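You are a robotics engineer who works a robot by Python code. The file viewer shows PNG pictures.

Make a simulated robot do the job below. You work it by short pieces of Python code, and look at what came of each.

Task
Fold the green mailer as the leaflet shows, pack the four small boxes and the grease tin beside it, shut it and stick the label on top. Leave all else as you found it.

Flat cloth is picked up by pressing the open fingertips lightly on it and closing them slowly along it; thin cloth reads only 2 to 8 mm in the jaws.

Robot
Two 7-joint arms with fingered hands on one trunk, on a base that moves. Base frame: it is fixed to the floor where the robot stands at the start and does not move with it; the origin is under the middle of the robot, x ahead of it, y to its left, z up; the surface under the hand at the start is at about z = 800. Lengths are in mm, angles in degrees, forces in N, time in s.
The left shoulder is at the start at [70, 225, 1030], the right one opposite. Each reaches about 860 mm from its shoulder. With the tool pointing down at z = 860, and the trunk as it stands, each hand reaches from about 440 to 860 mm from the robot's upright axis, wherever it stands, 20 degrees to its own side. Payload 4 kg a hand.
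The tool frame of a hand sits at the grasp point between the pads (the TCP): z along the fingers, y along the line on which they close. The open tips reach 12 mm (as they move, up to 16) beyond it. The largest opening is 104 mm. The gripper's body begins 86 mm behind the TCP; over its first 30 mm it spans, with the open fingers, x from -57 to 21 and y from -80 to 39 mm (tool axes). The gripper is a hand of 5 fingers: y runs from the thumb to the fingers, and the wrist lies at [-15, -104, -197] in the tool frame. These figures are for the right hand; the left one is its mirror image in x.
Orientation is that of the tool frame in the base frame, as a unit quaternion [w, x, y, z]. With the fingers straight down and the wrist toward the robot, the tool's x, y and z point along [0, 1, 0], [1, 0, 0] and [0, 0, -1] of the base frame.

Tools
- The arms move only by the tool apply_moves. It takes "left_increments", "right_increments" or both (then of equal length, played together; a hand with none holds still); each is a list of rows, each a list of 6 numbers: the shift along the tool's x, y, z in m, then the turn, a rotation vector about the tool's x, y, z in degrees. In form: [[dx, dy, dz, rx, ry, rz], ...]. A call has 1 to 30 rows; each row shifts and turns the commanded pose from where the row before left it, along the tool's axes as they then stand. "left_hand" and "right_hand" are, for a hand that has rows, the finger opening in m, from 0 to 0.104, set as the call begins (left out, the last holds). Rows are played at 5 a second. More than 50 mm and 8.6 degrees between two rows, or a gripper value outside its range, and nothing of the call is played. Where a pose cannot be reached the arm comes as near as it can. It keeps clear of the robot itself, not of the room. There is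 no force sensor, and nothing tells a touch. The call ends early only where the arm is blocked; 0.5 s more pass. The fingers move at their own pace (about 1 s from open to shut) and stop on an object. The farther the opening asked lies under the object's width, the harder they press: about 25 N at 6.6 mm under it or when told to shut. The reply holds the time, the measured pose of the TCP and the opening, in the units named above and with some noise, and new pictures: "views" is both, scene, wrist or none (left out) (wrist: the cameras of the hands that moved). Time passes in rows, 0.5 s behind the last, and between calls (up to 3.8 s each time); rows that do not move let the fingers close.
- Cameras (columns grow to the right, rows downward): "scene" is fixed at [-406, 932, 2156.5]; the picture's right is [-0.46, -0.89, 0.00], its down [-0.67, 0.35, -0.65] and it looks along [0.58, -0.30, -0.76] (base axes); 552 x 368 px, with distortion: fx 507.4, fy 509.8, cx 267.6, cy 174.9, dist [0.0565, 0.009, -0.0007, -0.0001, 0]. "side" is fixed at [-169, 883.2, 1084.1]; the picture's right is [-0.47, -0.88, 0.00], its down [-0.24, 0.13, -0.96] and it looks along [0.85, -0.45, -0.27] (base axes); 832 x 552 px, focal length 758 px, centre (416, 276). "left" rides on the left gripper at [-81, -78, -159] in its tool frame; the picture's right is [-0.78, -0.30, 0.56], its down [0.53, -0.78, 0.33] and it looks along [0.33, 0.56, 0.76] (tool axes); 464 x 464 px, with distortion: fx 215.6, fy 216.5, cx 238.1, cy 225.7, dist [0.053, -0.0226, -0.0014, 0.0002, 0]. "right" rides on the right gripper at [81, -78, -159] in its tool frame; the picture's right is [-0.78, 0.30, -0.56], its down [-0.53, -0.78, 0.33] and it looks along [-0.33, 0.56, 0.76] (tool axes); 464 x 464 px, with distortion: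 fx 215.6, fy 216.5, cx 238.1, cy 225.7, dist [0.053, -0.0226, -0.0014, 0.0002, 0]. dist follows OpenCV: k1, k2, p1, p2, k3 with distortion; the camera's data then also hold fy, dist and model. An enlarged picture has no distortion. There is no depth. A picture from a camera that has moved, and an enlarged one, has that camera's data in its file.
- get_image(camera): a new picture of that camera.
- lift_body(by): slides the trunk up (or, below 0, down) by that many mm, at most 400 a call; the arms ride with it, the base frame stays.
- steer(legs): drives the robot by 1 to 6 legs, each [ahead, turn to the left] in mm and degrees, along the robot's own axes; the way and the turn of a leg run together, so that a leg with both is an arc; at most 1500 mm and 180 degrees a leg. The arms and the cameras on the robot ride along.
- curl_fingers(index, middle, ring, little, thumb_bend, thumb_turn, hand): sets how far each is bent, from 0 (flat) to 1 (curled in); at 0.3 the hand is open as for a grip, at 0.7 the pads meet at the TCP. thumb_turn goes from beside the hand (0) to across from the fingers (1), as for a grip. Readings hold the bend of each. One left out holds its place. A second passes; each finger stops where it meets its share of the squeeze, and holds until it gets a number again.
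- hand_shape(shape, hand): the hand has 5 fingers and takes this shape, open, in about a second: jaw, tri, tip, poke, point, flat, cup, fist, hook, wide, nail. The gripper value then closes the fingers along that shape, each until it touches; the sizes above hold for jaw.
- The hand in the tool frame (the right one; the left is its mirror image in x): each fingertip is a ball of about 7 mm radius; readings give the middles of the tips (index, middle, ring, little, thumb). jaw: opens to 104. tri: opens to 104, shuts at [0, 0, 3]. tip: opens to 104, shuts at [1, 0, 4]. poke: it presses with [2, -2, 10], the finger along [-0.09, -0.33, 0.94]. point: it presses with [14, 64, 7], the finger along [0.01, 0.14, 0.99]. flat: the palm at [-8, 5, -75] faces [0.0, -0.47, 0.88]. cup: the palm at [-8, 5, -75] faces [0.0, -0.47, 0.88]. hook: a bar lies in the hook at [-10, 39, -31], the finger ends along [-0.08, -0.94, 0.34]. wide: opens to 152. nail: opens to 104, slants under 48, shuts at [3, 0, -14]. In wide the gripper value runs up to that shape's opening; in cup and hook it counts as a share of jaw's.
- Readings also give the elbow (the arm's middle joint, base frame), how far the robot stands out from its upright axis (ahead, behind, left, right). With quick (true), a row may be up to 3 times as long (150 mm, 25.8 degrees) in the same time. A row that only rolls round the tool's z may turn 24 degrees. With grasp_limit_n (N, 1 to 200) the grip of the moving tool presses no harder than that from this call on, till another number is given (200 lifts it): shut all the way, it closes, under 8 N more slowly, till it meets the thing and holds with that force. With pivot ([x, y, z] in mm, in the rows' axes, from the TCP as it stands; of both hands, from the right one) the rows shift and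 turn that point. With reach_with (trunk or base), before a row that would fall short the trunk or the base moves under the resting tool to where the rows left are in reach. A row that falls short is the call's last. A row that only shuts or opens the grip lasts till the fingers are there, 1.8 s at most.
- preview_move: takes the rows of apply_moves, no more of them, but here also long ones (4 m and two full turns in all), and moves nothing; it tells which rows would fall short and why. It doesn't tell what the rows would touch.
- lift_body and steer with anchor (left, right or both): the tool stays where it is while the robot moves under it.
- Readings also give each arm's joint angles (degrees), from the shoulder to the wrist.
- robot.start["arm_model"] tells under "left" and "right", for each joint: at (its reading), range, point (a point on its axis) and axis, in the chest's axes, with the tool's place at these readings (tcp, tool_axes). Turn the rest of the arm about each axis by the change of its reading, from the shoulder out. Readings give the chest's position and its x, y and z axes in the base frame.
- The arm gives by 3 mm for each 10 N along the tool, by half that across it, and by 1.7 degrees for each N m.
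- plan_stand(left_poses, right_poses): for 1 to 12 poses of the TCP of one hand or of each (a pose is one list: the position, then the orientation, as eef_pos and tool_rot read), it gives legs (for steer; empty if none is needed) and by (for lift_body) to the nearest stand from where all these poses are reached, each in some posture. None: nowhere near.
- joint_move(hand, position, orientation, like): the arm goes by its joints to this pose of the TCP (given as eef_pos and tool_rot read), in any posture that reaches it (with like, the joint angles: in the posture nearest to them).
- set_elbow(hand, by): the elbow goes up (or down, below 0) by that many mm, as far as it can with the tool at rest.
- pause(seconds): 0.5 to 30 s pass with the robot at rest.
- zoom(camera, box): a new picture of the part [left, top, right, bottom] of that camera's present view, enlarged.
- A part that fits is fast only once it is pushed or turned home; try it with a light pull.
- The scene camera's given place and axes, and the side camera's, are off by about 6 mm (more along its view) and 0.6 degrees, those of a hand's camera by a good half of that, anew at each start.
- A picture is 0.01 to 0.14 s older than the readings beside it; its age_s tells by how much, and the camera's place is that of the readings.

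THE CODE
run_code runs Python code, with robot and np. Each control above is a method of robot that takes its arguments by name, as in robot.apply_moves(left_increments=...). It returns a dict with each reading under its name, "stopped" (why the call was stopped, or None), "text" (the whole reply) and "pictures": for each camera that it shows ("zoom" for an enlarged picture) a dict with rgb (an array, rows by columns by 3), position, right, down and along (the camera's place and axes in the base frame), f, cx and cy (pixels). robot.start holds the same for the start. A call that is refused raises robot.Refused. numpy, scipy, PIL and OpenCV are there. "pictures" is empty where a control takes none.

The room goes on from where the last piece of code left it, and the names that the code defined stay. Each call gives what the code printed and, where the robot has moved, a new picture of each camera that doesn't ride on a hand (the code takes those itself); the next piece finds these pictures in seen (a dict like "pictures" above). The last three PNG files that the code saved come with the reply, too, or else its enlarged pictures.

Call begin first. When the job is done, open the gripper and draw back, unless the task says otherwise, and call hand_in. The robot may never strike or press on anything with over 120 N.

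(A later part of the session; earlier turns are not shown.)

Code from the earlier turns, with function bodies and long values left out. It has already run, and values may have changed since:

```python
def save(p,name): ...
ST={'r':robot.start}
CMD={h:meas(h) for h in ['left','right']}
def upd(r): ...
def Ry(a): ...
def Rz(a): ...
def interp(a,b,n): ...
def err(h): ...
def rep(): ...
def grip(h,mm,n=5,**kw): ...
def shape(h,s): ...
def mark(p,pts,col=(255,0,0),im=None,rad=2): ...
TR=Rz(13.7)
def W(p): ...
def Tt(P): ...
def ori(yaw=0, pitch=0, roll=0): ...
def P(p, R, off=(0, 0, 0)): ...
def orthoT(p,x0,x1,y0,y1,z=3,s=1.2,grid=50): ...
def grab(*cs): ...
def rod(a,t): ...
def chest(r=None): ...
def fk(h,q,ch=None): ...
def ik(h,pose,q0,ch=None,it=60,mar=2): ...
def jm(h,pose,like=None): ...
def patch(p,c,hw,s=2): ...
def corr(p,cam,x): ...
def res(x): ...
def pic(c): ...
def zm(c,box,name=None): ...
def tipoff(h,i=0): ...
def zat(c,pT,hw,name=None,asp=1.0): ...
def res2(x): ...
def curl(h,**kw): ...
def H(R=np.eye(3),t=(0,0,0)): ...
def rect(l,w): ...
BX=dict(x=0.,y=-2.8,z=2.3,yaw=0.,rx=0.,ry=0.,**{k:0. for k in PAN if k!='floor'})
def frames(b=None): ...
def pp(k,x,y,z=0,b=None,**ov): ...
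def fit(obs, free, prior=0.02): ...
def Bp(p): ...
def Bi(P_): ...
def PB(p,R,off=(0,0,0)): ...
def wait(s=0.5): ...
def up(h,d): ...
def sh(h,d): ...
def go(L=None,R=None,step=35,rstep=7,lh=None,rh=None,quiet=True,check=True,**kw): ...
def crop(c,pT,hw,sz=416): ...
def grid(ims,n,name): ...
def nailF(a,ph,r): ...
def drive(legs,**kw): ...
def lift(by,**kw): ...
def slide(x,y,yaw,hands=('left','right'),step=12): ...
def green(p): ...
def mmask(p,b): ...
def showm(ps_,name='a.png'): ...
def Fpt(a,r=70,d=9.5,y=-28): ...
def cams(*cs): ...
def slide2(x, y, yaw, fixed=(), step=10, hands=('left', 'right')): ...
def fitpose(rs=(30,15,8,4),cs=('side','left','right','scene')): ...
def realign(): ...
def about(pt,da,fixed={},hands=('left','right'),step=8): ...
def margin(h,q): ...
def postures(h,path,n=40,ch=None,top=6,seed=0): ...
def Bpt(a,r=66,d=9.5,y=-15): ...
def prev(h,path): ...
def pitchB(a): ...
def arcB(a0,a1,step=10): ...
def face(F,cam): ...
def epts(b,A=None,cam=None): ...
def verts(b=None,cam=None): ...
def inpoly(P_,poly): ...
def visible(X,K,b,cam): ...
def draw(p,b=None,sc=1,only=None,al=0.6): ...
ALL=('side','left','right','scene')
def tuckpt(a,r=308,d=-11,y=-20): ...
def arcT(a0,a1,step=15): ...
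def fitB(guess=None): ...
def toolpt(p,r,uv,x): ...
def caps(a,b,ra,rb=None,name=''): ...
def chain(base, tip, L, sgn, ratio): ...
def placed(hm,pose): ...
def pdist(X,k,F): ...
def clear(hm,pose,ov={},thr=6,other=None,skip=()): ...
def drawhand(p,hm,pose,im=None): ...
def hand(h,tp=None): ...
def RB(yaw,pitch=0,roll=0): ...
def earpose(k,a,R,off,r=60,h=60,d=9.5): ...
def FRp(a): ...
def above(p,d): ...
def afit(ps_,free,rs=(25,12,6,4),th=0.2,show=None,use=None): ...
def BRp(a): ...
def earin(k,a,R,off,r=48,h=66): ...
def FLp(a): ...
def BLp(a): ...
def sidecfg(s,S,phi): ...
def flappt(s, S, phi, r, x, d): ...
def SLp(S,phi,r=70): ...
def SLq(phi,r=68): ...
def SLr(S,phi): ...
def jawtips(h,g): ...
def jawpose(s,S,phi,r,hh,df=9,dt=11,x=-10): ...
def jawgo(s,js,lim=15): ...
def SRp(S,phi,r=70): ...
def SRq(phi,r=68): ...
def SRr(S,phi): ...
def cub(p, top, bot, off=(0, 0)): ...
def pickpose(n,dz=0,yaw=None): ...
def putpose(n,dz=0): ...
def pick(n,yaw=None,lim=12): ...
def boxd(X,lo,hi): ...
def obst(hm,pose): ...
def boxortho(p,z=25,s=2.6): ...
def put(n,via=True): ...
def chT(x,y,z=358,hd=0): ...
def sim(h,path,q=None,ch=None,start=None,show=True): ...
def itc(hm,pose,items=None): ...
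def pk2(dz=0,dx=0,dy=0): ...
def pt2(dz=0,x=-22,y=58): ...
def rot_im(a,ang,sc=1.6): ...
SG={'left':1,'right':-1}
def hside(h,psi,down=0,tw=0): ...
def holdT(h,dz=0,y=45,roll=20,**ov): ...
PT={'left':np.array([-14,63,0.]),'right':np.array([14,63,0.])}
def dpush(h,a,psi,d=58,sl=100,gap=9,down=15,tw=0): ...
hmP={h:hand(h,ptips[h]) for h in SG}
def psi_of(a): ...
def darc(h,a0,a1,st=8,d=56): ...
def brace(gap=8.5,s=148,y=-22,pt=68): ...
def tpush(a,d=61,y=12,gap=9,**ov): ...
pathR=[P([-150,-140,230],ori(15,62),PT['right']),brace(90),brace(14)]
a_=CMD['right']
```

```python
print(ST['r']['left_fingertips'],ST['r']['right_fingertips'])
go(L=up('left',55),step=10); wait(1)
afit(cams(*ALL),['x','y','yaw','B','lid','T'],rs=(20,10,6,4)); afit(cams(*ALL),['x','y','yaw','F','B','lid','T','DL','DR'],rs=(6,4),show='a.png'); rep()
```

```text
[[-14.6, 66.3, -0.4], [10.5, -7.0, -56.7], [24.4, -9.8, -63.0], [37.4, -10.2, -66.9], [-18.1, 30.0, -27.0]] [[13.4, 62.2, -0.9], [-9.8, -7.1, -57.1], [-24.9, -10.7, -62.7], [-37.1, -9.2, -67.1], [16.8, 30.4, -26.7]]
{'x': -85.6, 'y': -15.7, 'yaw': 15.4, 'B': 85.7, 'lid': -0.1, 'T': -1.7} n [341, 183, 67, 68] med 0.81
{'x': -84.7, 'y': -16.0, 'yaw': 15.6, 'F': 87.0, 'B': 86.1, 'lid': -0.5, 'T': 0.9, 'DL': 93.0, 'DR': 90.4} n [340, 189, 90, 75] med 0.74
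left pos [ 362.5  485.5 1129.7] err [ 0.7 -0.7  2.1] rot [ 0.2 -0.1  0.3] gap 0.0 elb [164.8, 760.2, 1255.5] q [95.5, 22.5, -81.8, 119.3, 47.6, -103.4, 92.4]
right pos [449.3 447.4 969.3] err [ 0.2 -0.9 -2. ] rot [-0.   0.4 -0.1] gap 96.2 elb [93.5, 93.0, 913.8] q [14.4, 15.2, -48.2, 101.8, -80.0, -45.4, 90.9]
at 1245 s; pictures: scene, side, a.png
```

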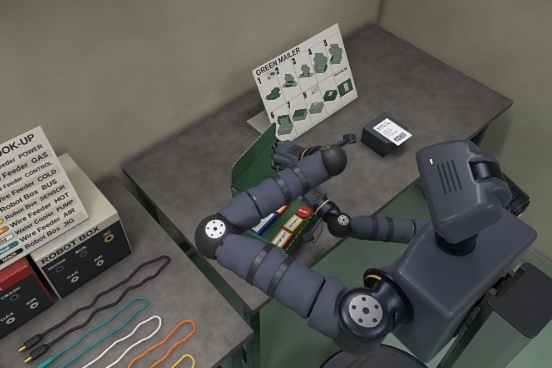

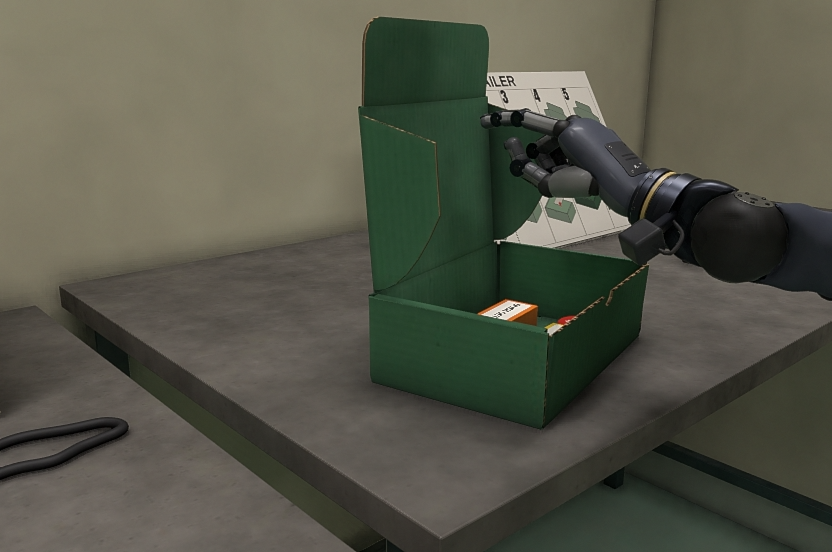

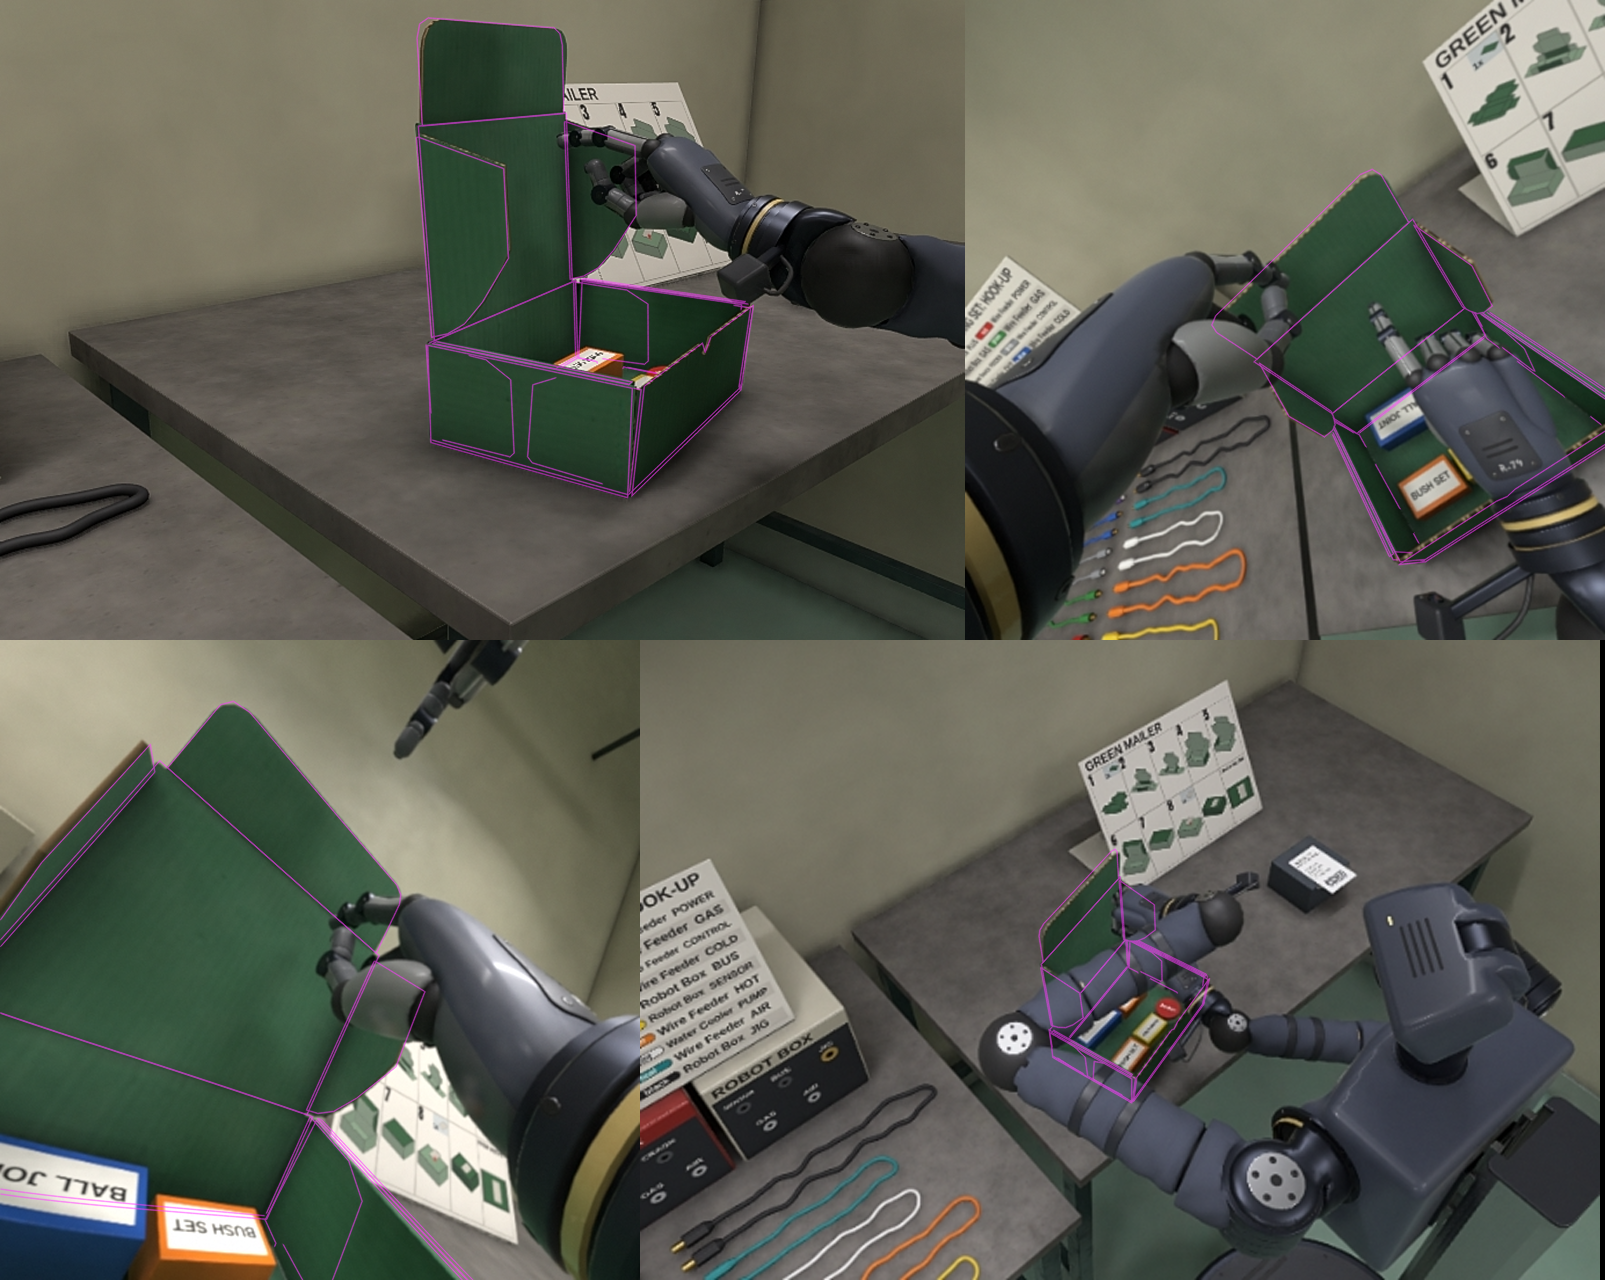

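```python
cR=CMD['right']
path=[(cR[0]+TR@np.array([-90,-10,10]),cR[1]),P([-120,-210,235],ori(25,55),PT['right'])]
print([clear(hmP['right'],p_,thr=15,other=(hmP['left'],CMD['left'])) for p_ in interp(cR,path[0],3)+interp(path[0],path[1],4)])
go(R=path,L=[up('left',50),P([-60,60,420],ori(10,5),PT['left'])],step=25)
shape('right','jaw'); shape('left','jaw'); curl('right',index=0.27,middle=0.3,ring=0.3,little=0.3,thumb_bend=0.0,thumb_turn=0.0); wait(2)
print(ST['r']['right_fingertips']); rep()
zat('side',Tt(CMD['right'][0]),150,'a.png');
```

```text
['', '', '', '', '', '', '']
[[5.7, 61.6, 1.9], [-11.0, 59.2, 4.1], [-27.7, 58.4, 0.3], [-44.5, 56.9, -19.1], [104.3, -53.2, -76.2]]
left pos [ 351.1  532.5 1216.2] err [1.7 0.8 1.7] rot [-0.   0.1  0.3] gap 101.8 elb [122.9, 777.6, 1343.7] q [113.3, 28.4, -82.6, 110.1, 73.3, -101.2, 88.1]
right pos [395.  231.9 983.6] err [-3.7 -2.1  0.2] rot [-0.1  0.4  0.1] gap 154.2 elb [48.7, -155.7, 1092.1] q [-12.6, 68.8, -21.4, 126.0, -78.5, -22.0, 132.3]
at 1254 s; pictures: scene, side, a.png
```

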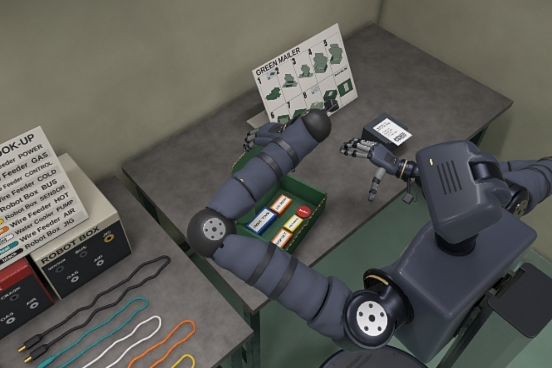

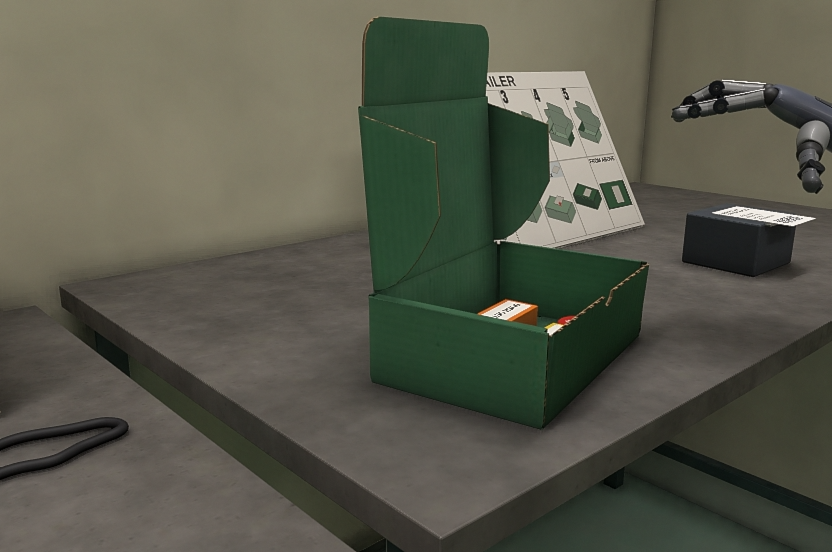

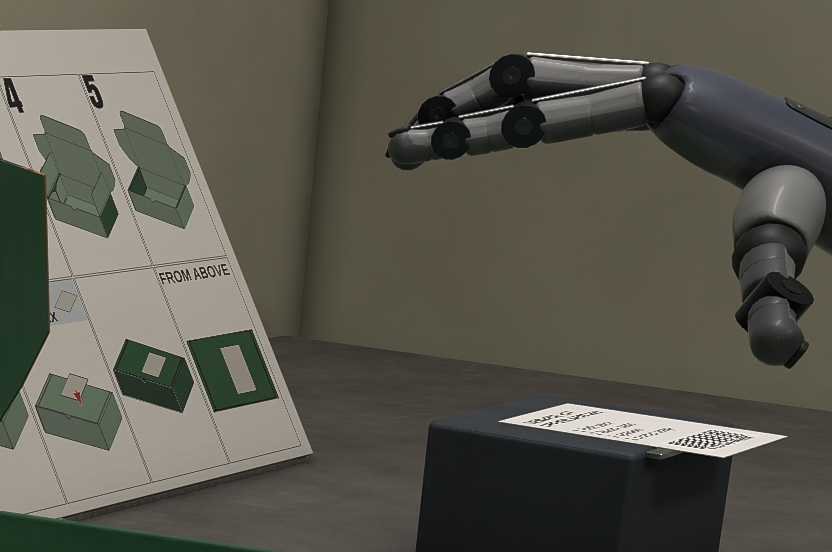

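```python
shape('right','flat'); wait(2); print(ST['r']['right_fingertips'],ST['r']['right_bend'])
curl('right',index=0.33,middle=0.36,ring=0.36,little=0.3); wait(2); print(ST['r']['right_fingertips'],ST['r']['right_bend'])
zat('side',Tt(CMD['right'][0]),150,'a.png'); save(pic('right'),'b.png')
```

```text
[[11.4, 92.7, -20.6], [-11.7, 105.3, -19.5], [-32.4, 97.4, -24.2], [-54.7, 73.9, -33.2], [40.9, 56.6, -47.4]] [0.01, 0.01, 0.0, 0.02, 0.7, 0.0]
[[5.9, 54.7, 4.3], [-10.7, 51.8, 4.4], [-28.2, 52.9, -0.4], [-46.1, 52.8, -16.9], [40.9, 56.6, -47.4]] [0.34, 0.36, 0.36, 0.34, 0.34, 0.21]
at 1260 s; pictures: scene, side, a.png, b.png
```

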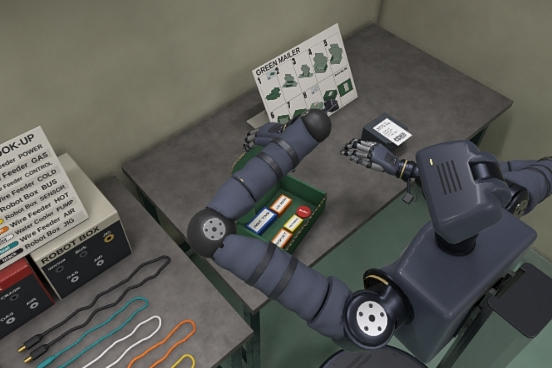

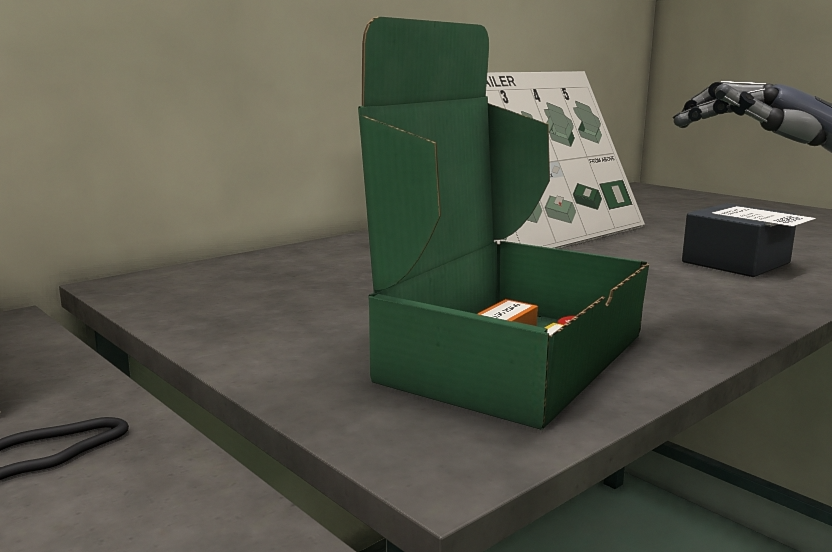

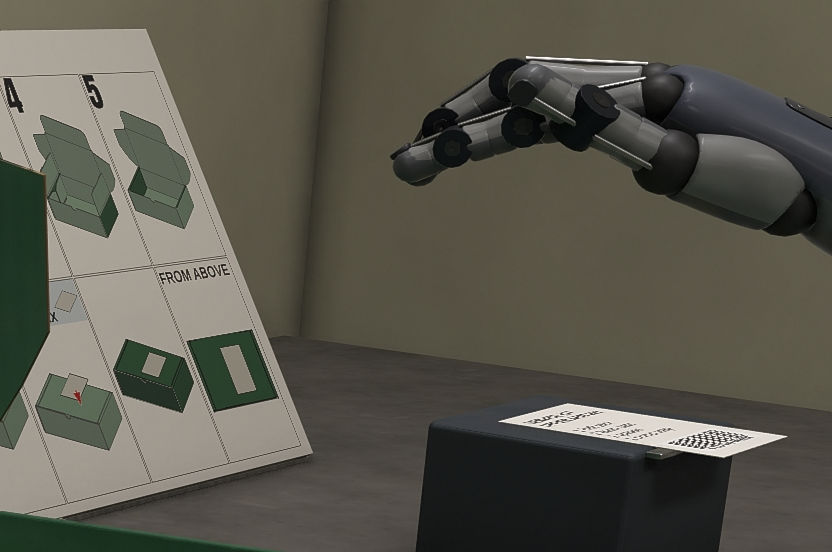

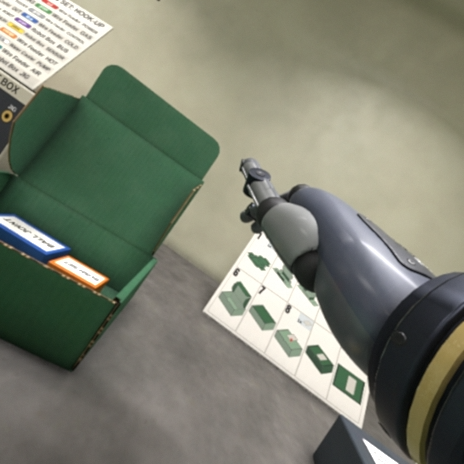

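```python
curl('right',index=0.36,middle=0.34,ring=0.32,little=0.25); wait(1.5); tS=np.array(ST['r']['right_fingertips']); print(tS)
def with_thumb(hm,pts,m=1):
    keep=np.array([not n.startswith('thumb') for n in hm[2]]); pts=[np.array(p_,float)*[m,1,1] for p_ in pts]
    S=caps(pts[0],pts[1],16,13,'thumb1')+caps(pts[1],pts[2],11,11,'thumb2')+caps(pts[2],pts[3],9.5,7.8,'thumb3')
    return np.vstack([hm[0][keep],[s[0] for s in S]]),np.r_[hm[1][keep],[s[1] for s in S]],np.r_[hm[2][keep],[s[2] for s in S]]
hmS=with_thumb(hand('right',tS),[(10,-35,-105),(28,-3,-82),(43,28,-63),(41,57,-47)])
TS=np.array([5.9,52,4.3])
def back(gap=8.5,y=-68,s=71,psi=-114,down=14,tw=0,**ov): return P(pp('B',s,y,-gap,**ov),Rz(BX['yaw'])@hside('right',psi,down,tw),TS)
BXs=dict(BX); BX.update(x=-110,y=0,yaw=0)
for y_,psi,down in [(-68,-114,14),(-62,-118,10),(-75,-110,18)]:
    b_=back(y=y_,psi=psi,down=down); X=placed(hmS,b_)
    print(y_,psi,down,'wrist',Tt(b_[0]+b_[1]@[-15,-104,-197]).round(),'cam',Tt(b_[0]+b_[1]@[85,-85,-168]).round(),clear(hmS,b_,thr=9),'|',clear(hmS,b_,{'lid':30},thr=9),obst(hmS,b_))
postures('right',[back(40),back()],n=14,top=4)
def deep(Ta,lid=0,phi=None,y=-25,d=13,dz=0):
    b_=dict(BX,T=Ta,lid=lid); ab=b_['B']+lid+Ta-90
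    return P(pp('T',d+dz,y,0,b=b_),Rz(BX['yaw'])@ori(0,ab+(19 if phi is None else phi)),[0,0,3.5])
hmJ={h:hand(h,jawtips(h,0)) for h in SG}
for Ta,phi in ((0,0),(0,12),(0,19),(0,25),(35,19),(68,19)):
    print(Ta,phi,clear(hmJ['left'],deep(Ta,phi=phi),{'T':Ta,'lid':0},thr=7,other=(hmS,back())))
postures('left',[deep(0,phi=0,dz=85),deep(0,phi=0),deep(0),deep(35),deep(68)],n=14,top=4)
BX.update(BXs)
```

```text
[[  5.7  50.7   4.1]
 [-10.6  52.3   3.5]
 [-28.1  57.6   0. ]
 [-47.5  58.8 -19.5]
 [ 40.9  56.6 -47.4]]
-68 -114 14 wrist [ -74. -315.  100.] cam [ -77. -259.  190.] B:index2:5 B:index3:-1 B:middle3:3 lid:index2:6 lid:index3:4 lid:thumb2:1 lid:thumb3:1 DR:thumb2:1 DR:thumb3:1 | B:index2:5 B:index3:-1 B:middle3:3 lid:index2:6 lid:index3:4 (146, np.str_('wrist'), 121)
-62 -118 10 wrist [ -55. -313.   86.] cam [ -60. -264.  179.] B:index2:6 B:index3:-1 B:middle3:3 lid:index2:7 lid:index3:4 lid:thumb2:2 lid:thumb3:4 DR:thumb2:2 DR:thumb3:4 | B:index2:6 B:index3:-1 B:middle3:3 lid:index2:7 lid:index3:4 (146, np.str_('wrist'), 120)
-75 -110 18 wrist [ -91. -314.  113.] cam [ -94. -253.  200.] B:index1:7 B:index2:4 B:index3:-1 B:middle3:3 BR:index1:8 lid:index1:6 lid:index2:5 lid:index3:4 lid:thumb2:3 lid:thumb3:0 DR:index1:6 DR:index2:9 DR:thumb2:3 DR:thumb3:0 | B:index1:7 B:index2:4 B:index3:-1 B:middle3:3 BR:index1:8 lid:index1:8 lid:index2:5 lid:index3:4 DR:index1:8 (149, np.str_('wrist'), 123)
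33 j 4 [ 45.  18. -39.  35. 125. -70. -24.] -> [ 38.  24. -39.  51. 125. -64. -19.] elbow [-332. -323.  210.] [-368. -354.  190.]
33 j 4 [ 42.  12. -15.  35. 102. -76. -21.] -> [ 33.  15. -15.  51. 102. -74. -14.] elbow [-337. -296.  194.] [-378. -312.  164.]
33 j 3 [  65.   23. -114.   35.   22.   64.  134.] -> [  67.   31. -114.   51.   22.   56.  130.] elbow [-289. -343.  284.] [-302. -383.  298.]
32 j 2 [ 41.   9.  -6.  35.  92. -79. -21.] -> [ 32.  11.  -5.  51.  92. -79. -14.] elbow [-337. -283.  191.] [-378. -291.  158.]
0 0 lid:index3:6 lid:middle3:6 lid:thumb3:6 T:index2:6 T:index3:-2 T:little3:1 T:middle3:-2 T:ring3:-1 T:thumb2:6 T:thumb3:-1
0 12 lid:index3:7 lid:middle3:7 lid:thumb3:5 T:index1:3 T:index2:4 T:index3:-2 T:little1:-1 T:little2:2 T:little3:-2 T:middle3:-2 T:ring1:6 T:ring3:-2 T:thumb3:-1
0 19 lid:thumb3:4 T:index1:-4 T:index2:2 T:index3:-2 T:little1:-8 T:little2:-2 T:little3:-4 T:middle1:3 T:middle2:7 T:middle3:-2 T:ring1:-1 T:ring2:5 T:ring3:-2 T:thumb3:-2
0 25 lid:thumb3:3 T:index1:-10 T:index2:-1 T:index3:-2 T:little1:-10 T:little2:-7 T:little3:-6 T:middle1:-3 T:middle2:5 T:middle3:-2 T:ring1:-6 T:ring2:3 T:ring3:-3 T:thumb3:-2
35 19 lid:thumb3:4 T:index1:-4 T:index2:2 T:index3:-2 T:little1:-8 T:little2:-2 T:little3:-4 T:middle1:3 T:middle2:7 T:middle3:-2 T:ring1:-1 T:ring2:5 T:ring3:-2 T:thumb3:-2
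68 19 lid:thumb3:4 T:index1:-4 T:index2:2 T:index3:-2 T:little1:-8 T:little2:-2 T:little3:-4 T:middle1:3 T:middle2:7 T:middle3:-2 T:ring1:-1 T:ring2:5 T:ring3:-2 T:thumb3:-2
15 j 6 [  87.    5.  -60.   73.   47. -100.   55.] -> [  63.   14. -102.   92.  -58.  -94.  107.] elbow [-231.  232.  413.] [-274.  282.  269.]
12 j 6 [ 94.   9. -72.  73.  58. -94.  59.] -> [  72.   11. -115.   92.  -48. -103.  113.] elbow [-233.  249.  449.] [-251.  265.  315.]
11 j 6 [ 95.   9. -73.  73.  60. -92.  60.] -> [  74.   11. -117.   92.  -46. -104.  114.] elbow [-233.  250.  455.] [-248.  261.  322.]
10 j 6 [ 95.   9. -74.  73.  60. -92.  60.] -> [  74.   10. -117.   92.  -45. -105.  115.] elbow [-234.  251.  458.] [-247.  260.  325.]
at 1262 s; pictures: scene, side
```

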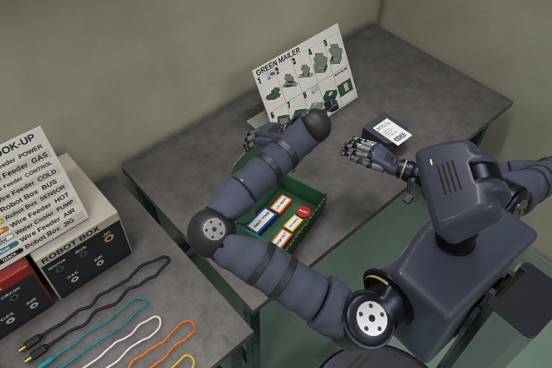

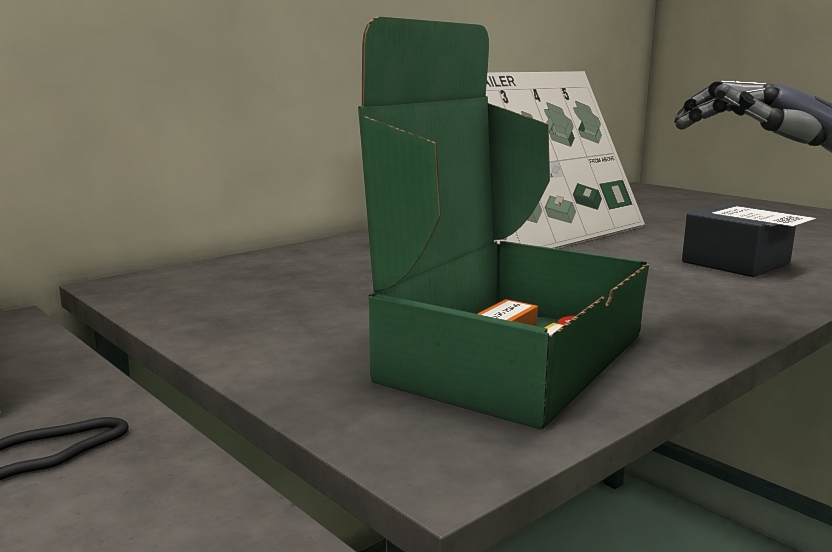

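```python
drive([[60,0]])
def back(gap=8.5,y=-66,s=71,psi=-115,down=14,tw=-8,**ov): return P(pp('B',s,y,-gap,**ov),Rz(BX['yaw'])@hside('right',psi,down,tw),TS)
afit(cams(*ALL),['x','y','yaw','B','lid'],rs=(8,4))
print(clear(hmS,back(),thr=8))
b0=back(28,y=-170,psi=-100); 
path=[P([-10,-250,230],hside('right',-60,25,30),TS),above(b0,60),b0,back(28),back(12)]
sim('right',path); prev('right',path)
a_=CMD['right']
for b_ in path:
    print([clear(hmS,p_,thr=7) for p_ in interp(a_,b_,4)],min(obst(hmS,p_)[0] for p_ in interp(a_,b_,4)),round(max((placed(hmS,p_)[:,0]+hmS[1]).max() for p_ in interp(a_,b_,4)))); a_=b_
```

```text
robot [-73.5, 363.7, 13.0] [-575.6   -1.9  421.8]
{'x': -86.0, 'y': -15.5, 'yaw': 15.6, 'B': 85.1, 'lid': 1.5} n [368, 119, 180, 196] med 0.77
B:index2:5 B:index3:-1 B:middle3:1 lid:index2:6 lid:index3:4 lid:thumb2:1 lid:thumb3:3 DR:thumb2:1 DR:thumb3:3
right [ -5.  62. -14. 116. -60.  -1. 168.] e 0.0 mar 4 elb [-507. -517.  261.] wr [-230. -381.  228.]
right [ 53.  36. -58.  48. -39.  68. 169.] e 0.2 mar 2 elb [-283. -410.  262.] wr [  16. -392.  179.]
right [ 52.  28. -58.  32. -39.  73. 159.] e 0.2 mar 8 elb [-268. -370.  245.] wr [  16. -392.  119.]
right [ 60.   9. -63.   8. -42.  87. 151.] e 0.3 mar 6 elb [-220. -267.  265.] wr [  53. -298.  119.]
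right [ 54.  19. -63.  30. -42.  79. 158.] e 0.1 mar 14 elb [-246. -324.  245.] wr [  38. -303.  120.]
10 every row is in reach
['', '', '', ''] 172 9
['', '', '', ''] 114 110
['', '', '', ''] 83 110
['', '', '', ''] 106 105
['', '', 'B:index3:6', 'B:index3:2 B:middle3:5 lid:index3:6 lid:thumb2:4 lid:thumb3:6 DR:thumb2:4 DR:thumb3:6'] 171 94
at 1264 s; pictures: scene, side
```

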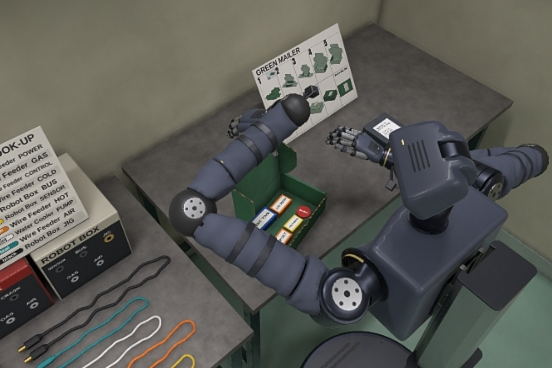

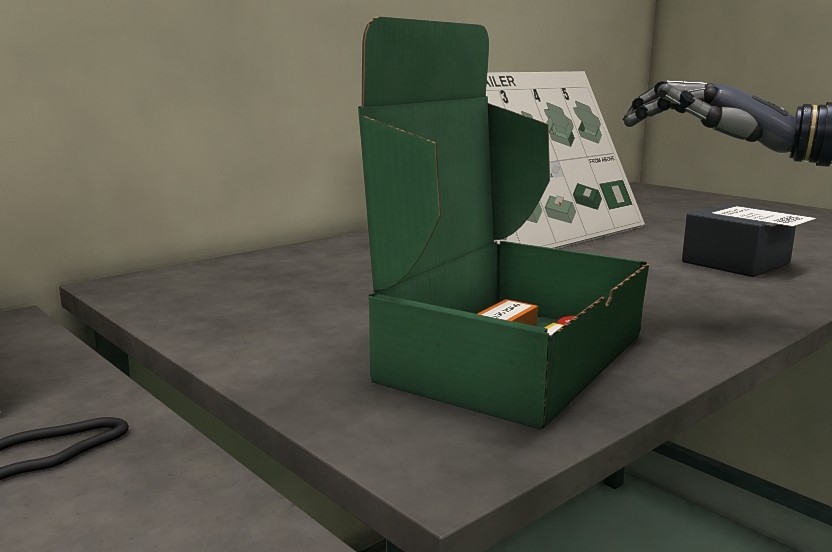

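```python
b0=back(26,y=-175,psi=-88); b1=back(26,y=-102,psi=-88)
print(clear(hmS,b1,thr=10),'|',clear(hmS,back(8.5,y=-102,psi=-88),thr=8))
go(R=[P([-10,-250,230],hside('right',-60,25,30),TS),above(b0,60),b0],step=25)
r=upd(robot.set_elbow(hand='right',by=30)); rep()
go(R=[b1,back(9,y=-102,psi=-88)],step=12)
c=CMD['right']; dv=TR@Rz(10)@np.array([-42,0,0])
go(R=(c[0]+dv,Rz(-10)@c[1]+0),step=5) if False else None
tip=Tt(c[0]+c[1]@TS); go(R=P(tip+Rz(10)@np.array([-42,0,0]),Rz(5)@hside('right',-92,14,-8),TS),step=5)
BX.update(x=-104,yaw=4); afit(cams(*ALL),['x','y','yaw'],rs=(25,12,6,4)); afit(cams(*ALL),['x','y','yaw','B','lid'],rs=(6,4),show='a.png')
```

```text
| B:index1:6 B:index2:-3 B:index3:-2 B:middle2:6 B:middle3:-1 B:ring2:5 B:ring3:3 BR:index1:6 BR:index2:-3 BR:index3:2 BR:middle2:6 BR:middle3:7 BR:ring2:5 BR:ring3:4 lid:index2:-0 lid:index3:1 DR:index2:2 DR:index3:3 SR:index1:5 SR:index2:2 SR:little3:7 SR:ring2:7 SR:ring3:8 MR:index1:7 MR:index2:6 IR:index2:8
left pos [ 409.8  545.2 1216.6] err [ 2.4 -0.9  0.1] rot [0.1 0.1 0. ] gap 101.8 elb [181.6, 795.0, 1344.8] q [113.3, 28.5, -82.6, 110.1, 73.3, -101.2, 88.1]
right pos [547.3 341.  870.5] err [-0.1 -0.5 -1.3] rot [ 0.2  0.  -0.3] gap 47.0 elb [301.9, 6.9, 1075.2] q [54.5, 42.0, -84.7, 56.8, -6.4, 46.8, 151.3]
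{'x': -117.3, 'y': -6.0, 'yaw': 5.3} n [350, 83, 176, 179] med 0.84
{'x': -116.9, 'y': -6.4, 'yaw': 5.1, 'B': 86.7, 'lid': 0.1} n [355, 93, 175, 184] med 0.77
at 1273 s; pictures: scene, side, a.png
```

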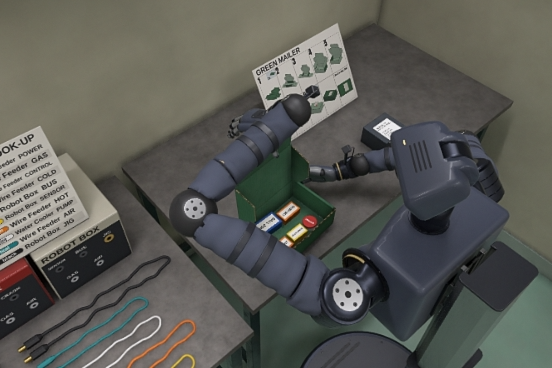

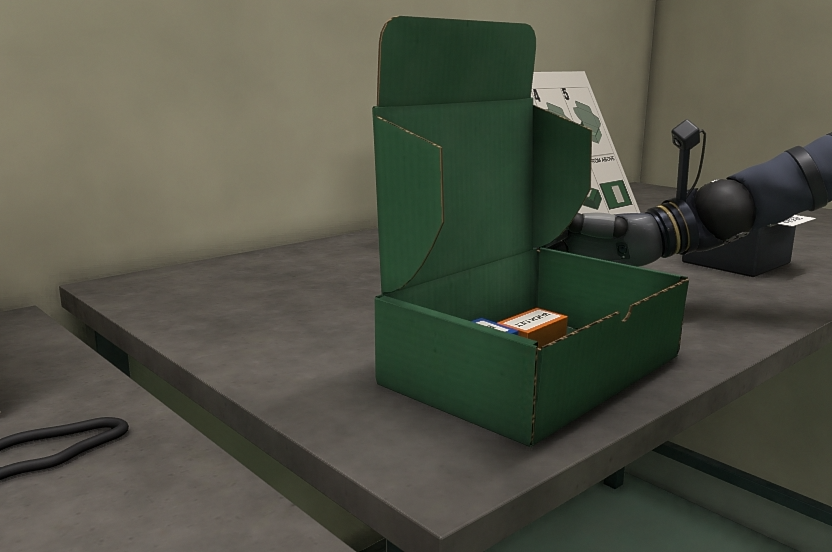

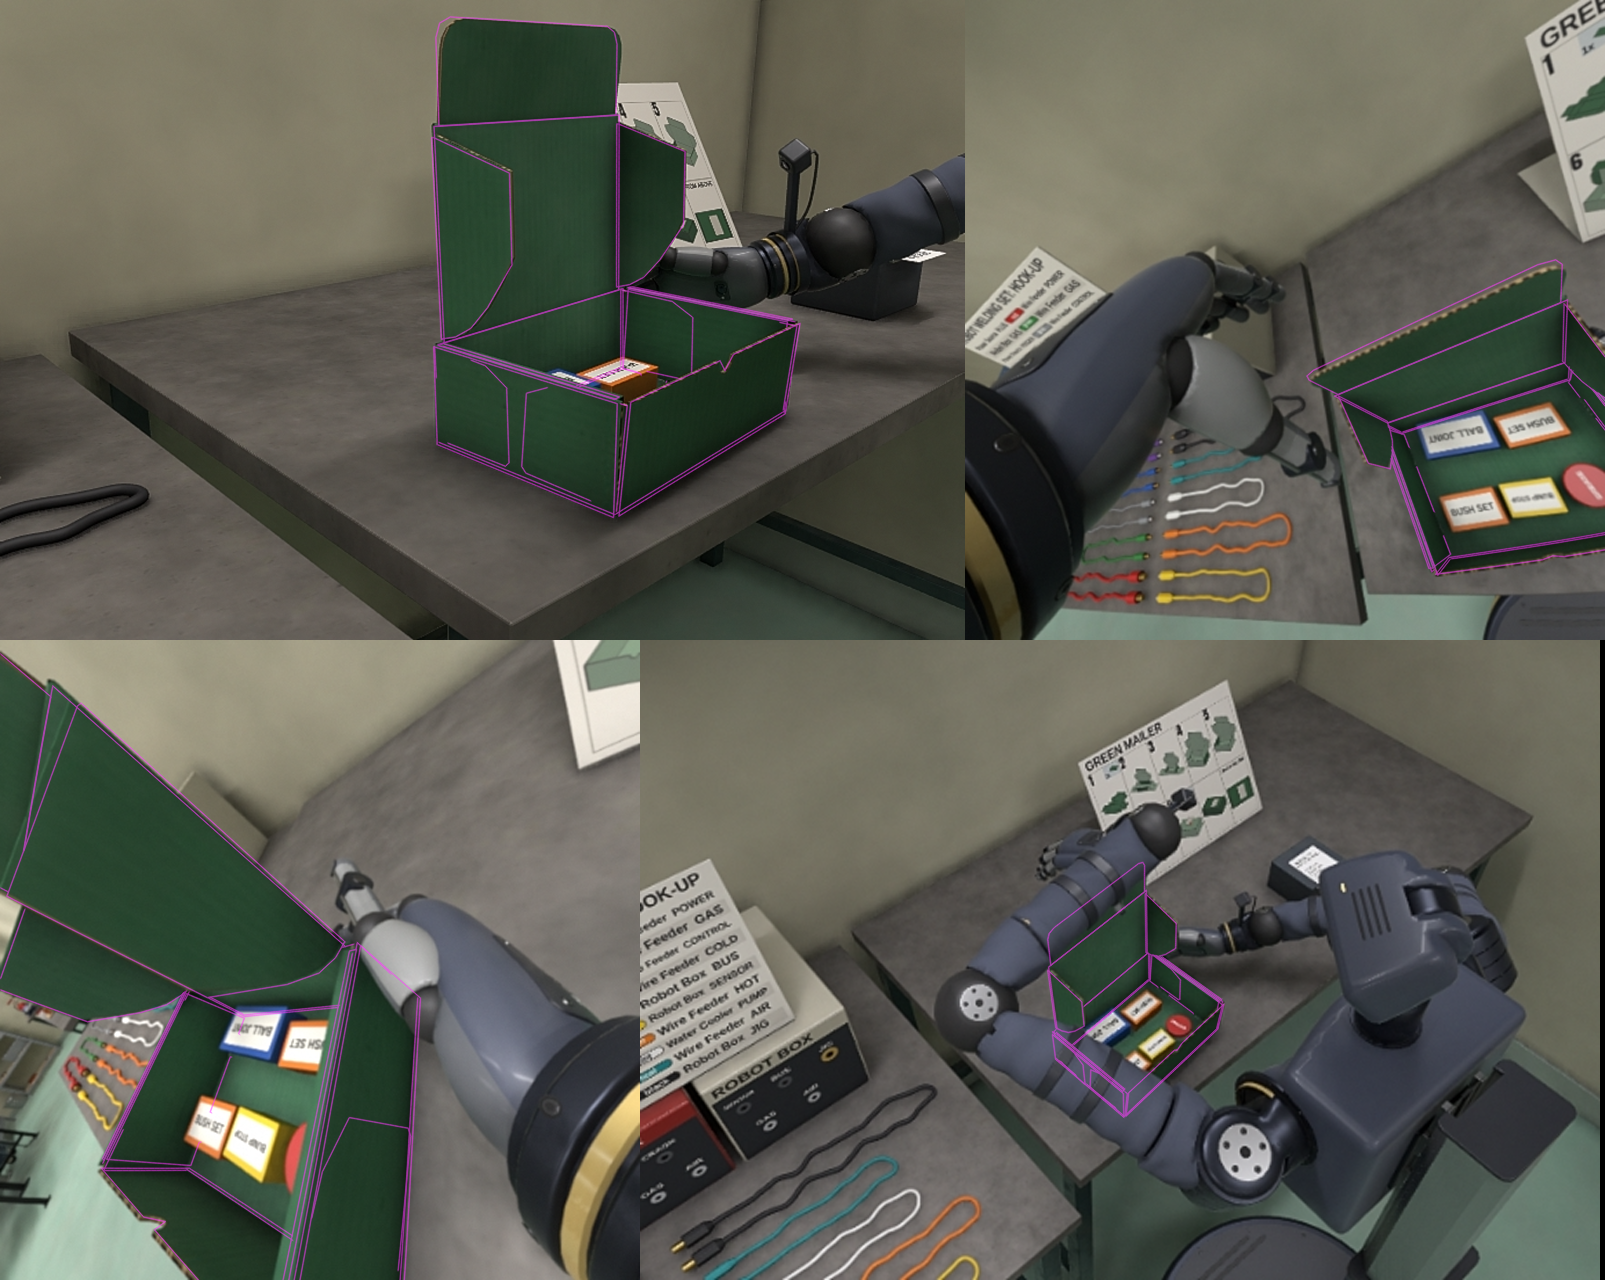

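```python
go(R=[back(24,y=-102,psi=-95),back(24),back(10)],step=12)
shape('left','tri'); grip('left',44,n=4); wait(1); print(ST['r']['left_fingertips'])
afit(cams(*ALL),['x','y','yaw','B','lid','T'],rs=(8,4))
tt=np.array(ST['r']['left_fingertips']); tc=tt.copy(); tc[:2]=jawtips('left',0)[:2]; tc[4]=jawtips('left',0)[4]; tc[2:4]=jawtips('left',100)[2:4]; hmT=hand('left',tc)
def deep(Ta,lid=0,phi=17,y=-42,d=14,dz=0):
    b_=dict(BX,T=Ta,lid=lid); ab=b_['B']+lid+Ta-90
    return P(pp('T',d+dz,y,0,b=b_),Rz(BX['yaw'])@ori(0,ab+phi),[2,0,3.5])
for Ta,phi in ((0,0),(0,17),(35,17),(55,17),(72,17)):
    print(Ta,phi,clear(hmT,deep(Ta,phi=phi),{'T':Ta,'lid':0},thr=8,other=(hmS,back())))
pth=[deep(0,phi=0,dz=90),deep(0,phi=0),deep(0),deep(35),deep(72)]
sim('left',pth); prev('left',pth)
X=placed(hmT,deep(72)); Y=placed(hmS,back()); print((np.linalg.norm(X[:,None]-Y[None],axis=2)-hmT[1][:,None]-hmS[1][None]).min())
```

```text
[[-9.0, 28.4, 3.6], [8.9, 29.2, 4.8], [25.3, -7.0, -55.1], [37.4, -7.7, -62.5], [0.0, -29.6, 3.7]]
{'x': -117.5, 'y': -6.6, 'yaw': 5.1, 'B': 87.9, 'lid': -2.2, 'T': 8.4} n [369, 124, 146, 188] med 0.76
0 0 lid:index3:7 lid:middle3:7 lid:thumb3:7 T:index2:6 T:index3:-2 T:middle3:-2 T:thumb2:6 T:thumb3:-1
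0 17 lid:thumb3:5 T:index1:-2 T:index2:2 T:index3:-2 T:little1:6 T:middle1:5 T:middle2:7 T:middle3:-2 T:thumb3:-2
35 17 lid:thumb3:5 T:index1:-2 T:index2:2 T:index3:-2 T:little1:6 T:middle1:5 T:middle2:7 T:middle3:-2 T:thumb3:-2
55 17 lid:thumb3:5 T:index1:-2 T:index2:2 T:index3:-2 T:little1:6 T:middle1:5 T:middle2:7 T:middle3:-2 T:thumb3:-2
72 17 lid:thumb3:5 T:index1:-2 T:index2:2 T:index3:-2 T:little1:6 T:middle1:5 T:middle2:7 T:middle3:-2 T:thumb3:-2
left [106.  11. -87.  90.  71. -93.  82.] e 0.0 mar 16 elb [-186.  264.  514.] wr [-115.  -35.  554.]
left [ 98.  12. -93.  95.  63. -87.  89.] e 0.0 mar 24 elb [-177.  269.  470.] wr [-118.  -36.  464.]
left [100.  12. -99. 105.  46. -90. 102.] e 0.0 mar 25 elb [-178.  266.  475.] wr [-173.  -41.  427.]
left [  98.    2. -119.  113.   12. -111.  123.] e 0.0 mar 4 elb [-173.  212.  460.] wr [-249.  -47.  307.]
left [ 111.  -21. -145.  105.   24. -113.  151.] e 70.1 mar 2 elb [-213.   89.  516.] wr [-236.  -52.  241.]
9 every row is in reach
119.04789349886289
at 1279 s; pictures: scene, side
```

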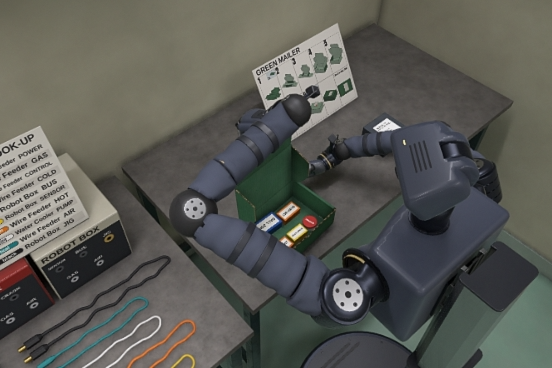

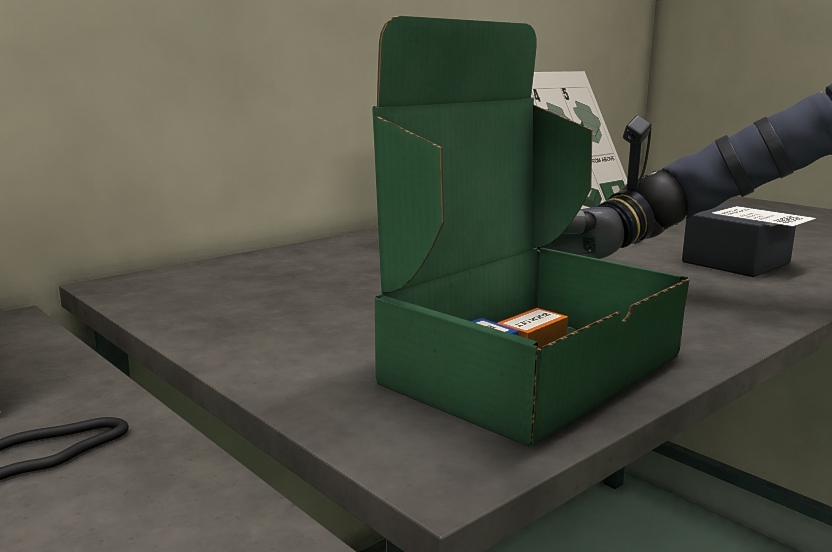

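```python
BX.update(B=86.6,lid=-0.7); afit(cams(*ALL),['x','y','yaw','lid','T'],rs=(6,4)); T0=BX['T']; L0=BX['lid']
go(L=[deep(T0,L0,phi=0,dz=95),deep(T0,L0,phi=0,dz=75)],R=back(8.5),step=25)
r=upd(robot.set_elbow(hand='left',by=-40))
go(L=deep(T0,L0,phi=0),step=12); print(err('left'))
grip('left',12,n=3); r=grip('left',0,n=5,grasp_limit_n=25); print(r['left_finger_gap'],r['left_fingertips'])
go(L=[deep(T0,1,phi=15)]+[deep(a,3) for a in (16,24,32,40)],rstep=4)
BX.update(T=36,lid=3); afit(cams(*ALL),['x','y','yaw','B','lid','T'],rs=(12,6,4),show='a.png'); rep(); print(ST['r']['left_fingertips'])
```

```text
{'x': -117.7, 'y': -6.7, 'yaw': 5.1, 'lid': -0.2, 'T': 7.2} n [370, 124, 144, 186] med 0.75
(array([2.5, 0.7, 6.5]), array([ 0.5, -0. ,  0.2]))
5.6 [[-7.3, 5.7, 3.4], [9.8, 5.9, 2.4], [25.0, -4.2, -64.7], [37.7, -5.4, -69.7], [0.0, -6.4, 0.6]]
{'x': -115.6, 'y': -9.3, 'yaw': 5.3, 'B': 86.1, 'lid': 2.9, 'T': 44.1} n [297, 39, 143, 106] med 0.83
left pos [ 460.2  449.4 1059. ] err [-0.3  0.2  0.5] rot [ 0.1  0.5 -0.2] gap 2.7 elb [252.3, 691.7, 1155.7] q [79.7, 7.6, -107.4, 112.6, -14.6, -114.2, 102.6]
right pos [447.8 396.  872.7] err [-2.3  0.6 -1. ] rot [0.1 0.1 0.2] gap 46.0 elb [306.7, 9.4, 1081.9] q [57.2, 41.6, -91.5, 69.2, -10.7, 48.1, 151.4]
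[[-8.4, 3.5, 2.2], [7.1, 4.2, 2.0], [25.4, -2.8, -64.9], [37.7, -5.4, -69.7], [-1.3, -8.4, 2.2]]
at 1291 s; pictures: scene, side, a.png
```

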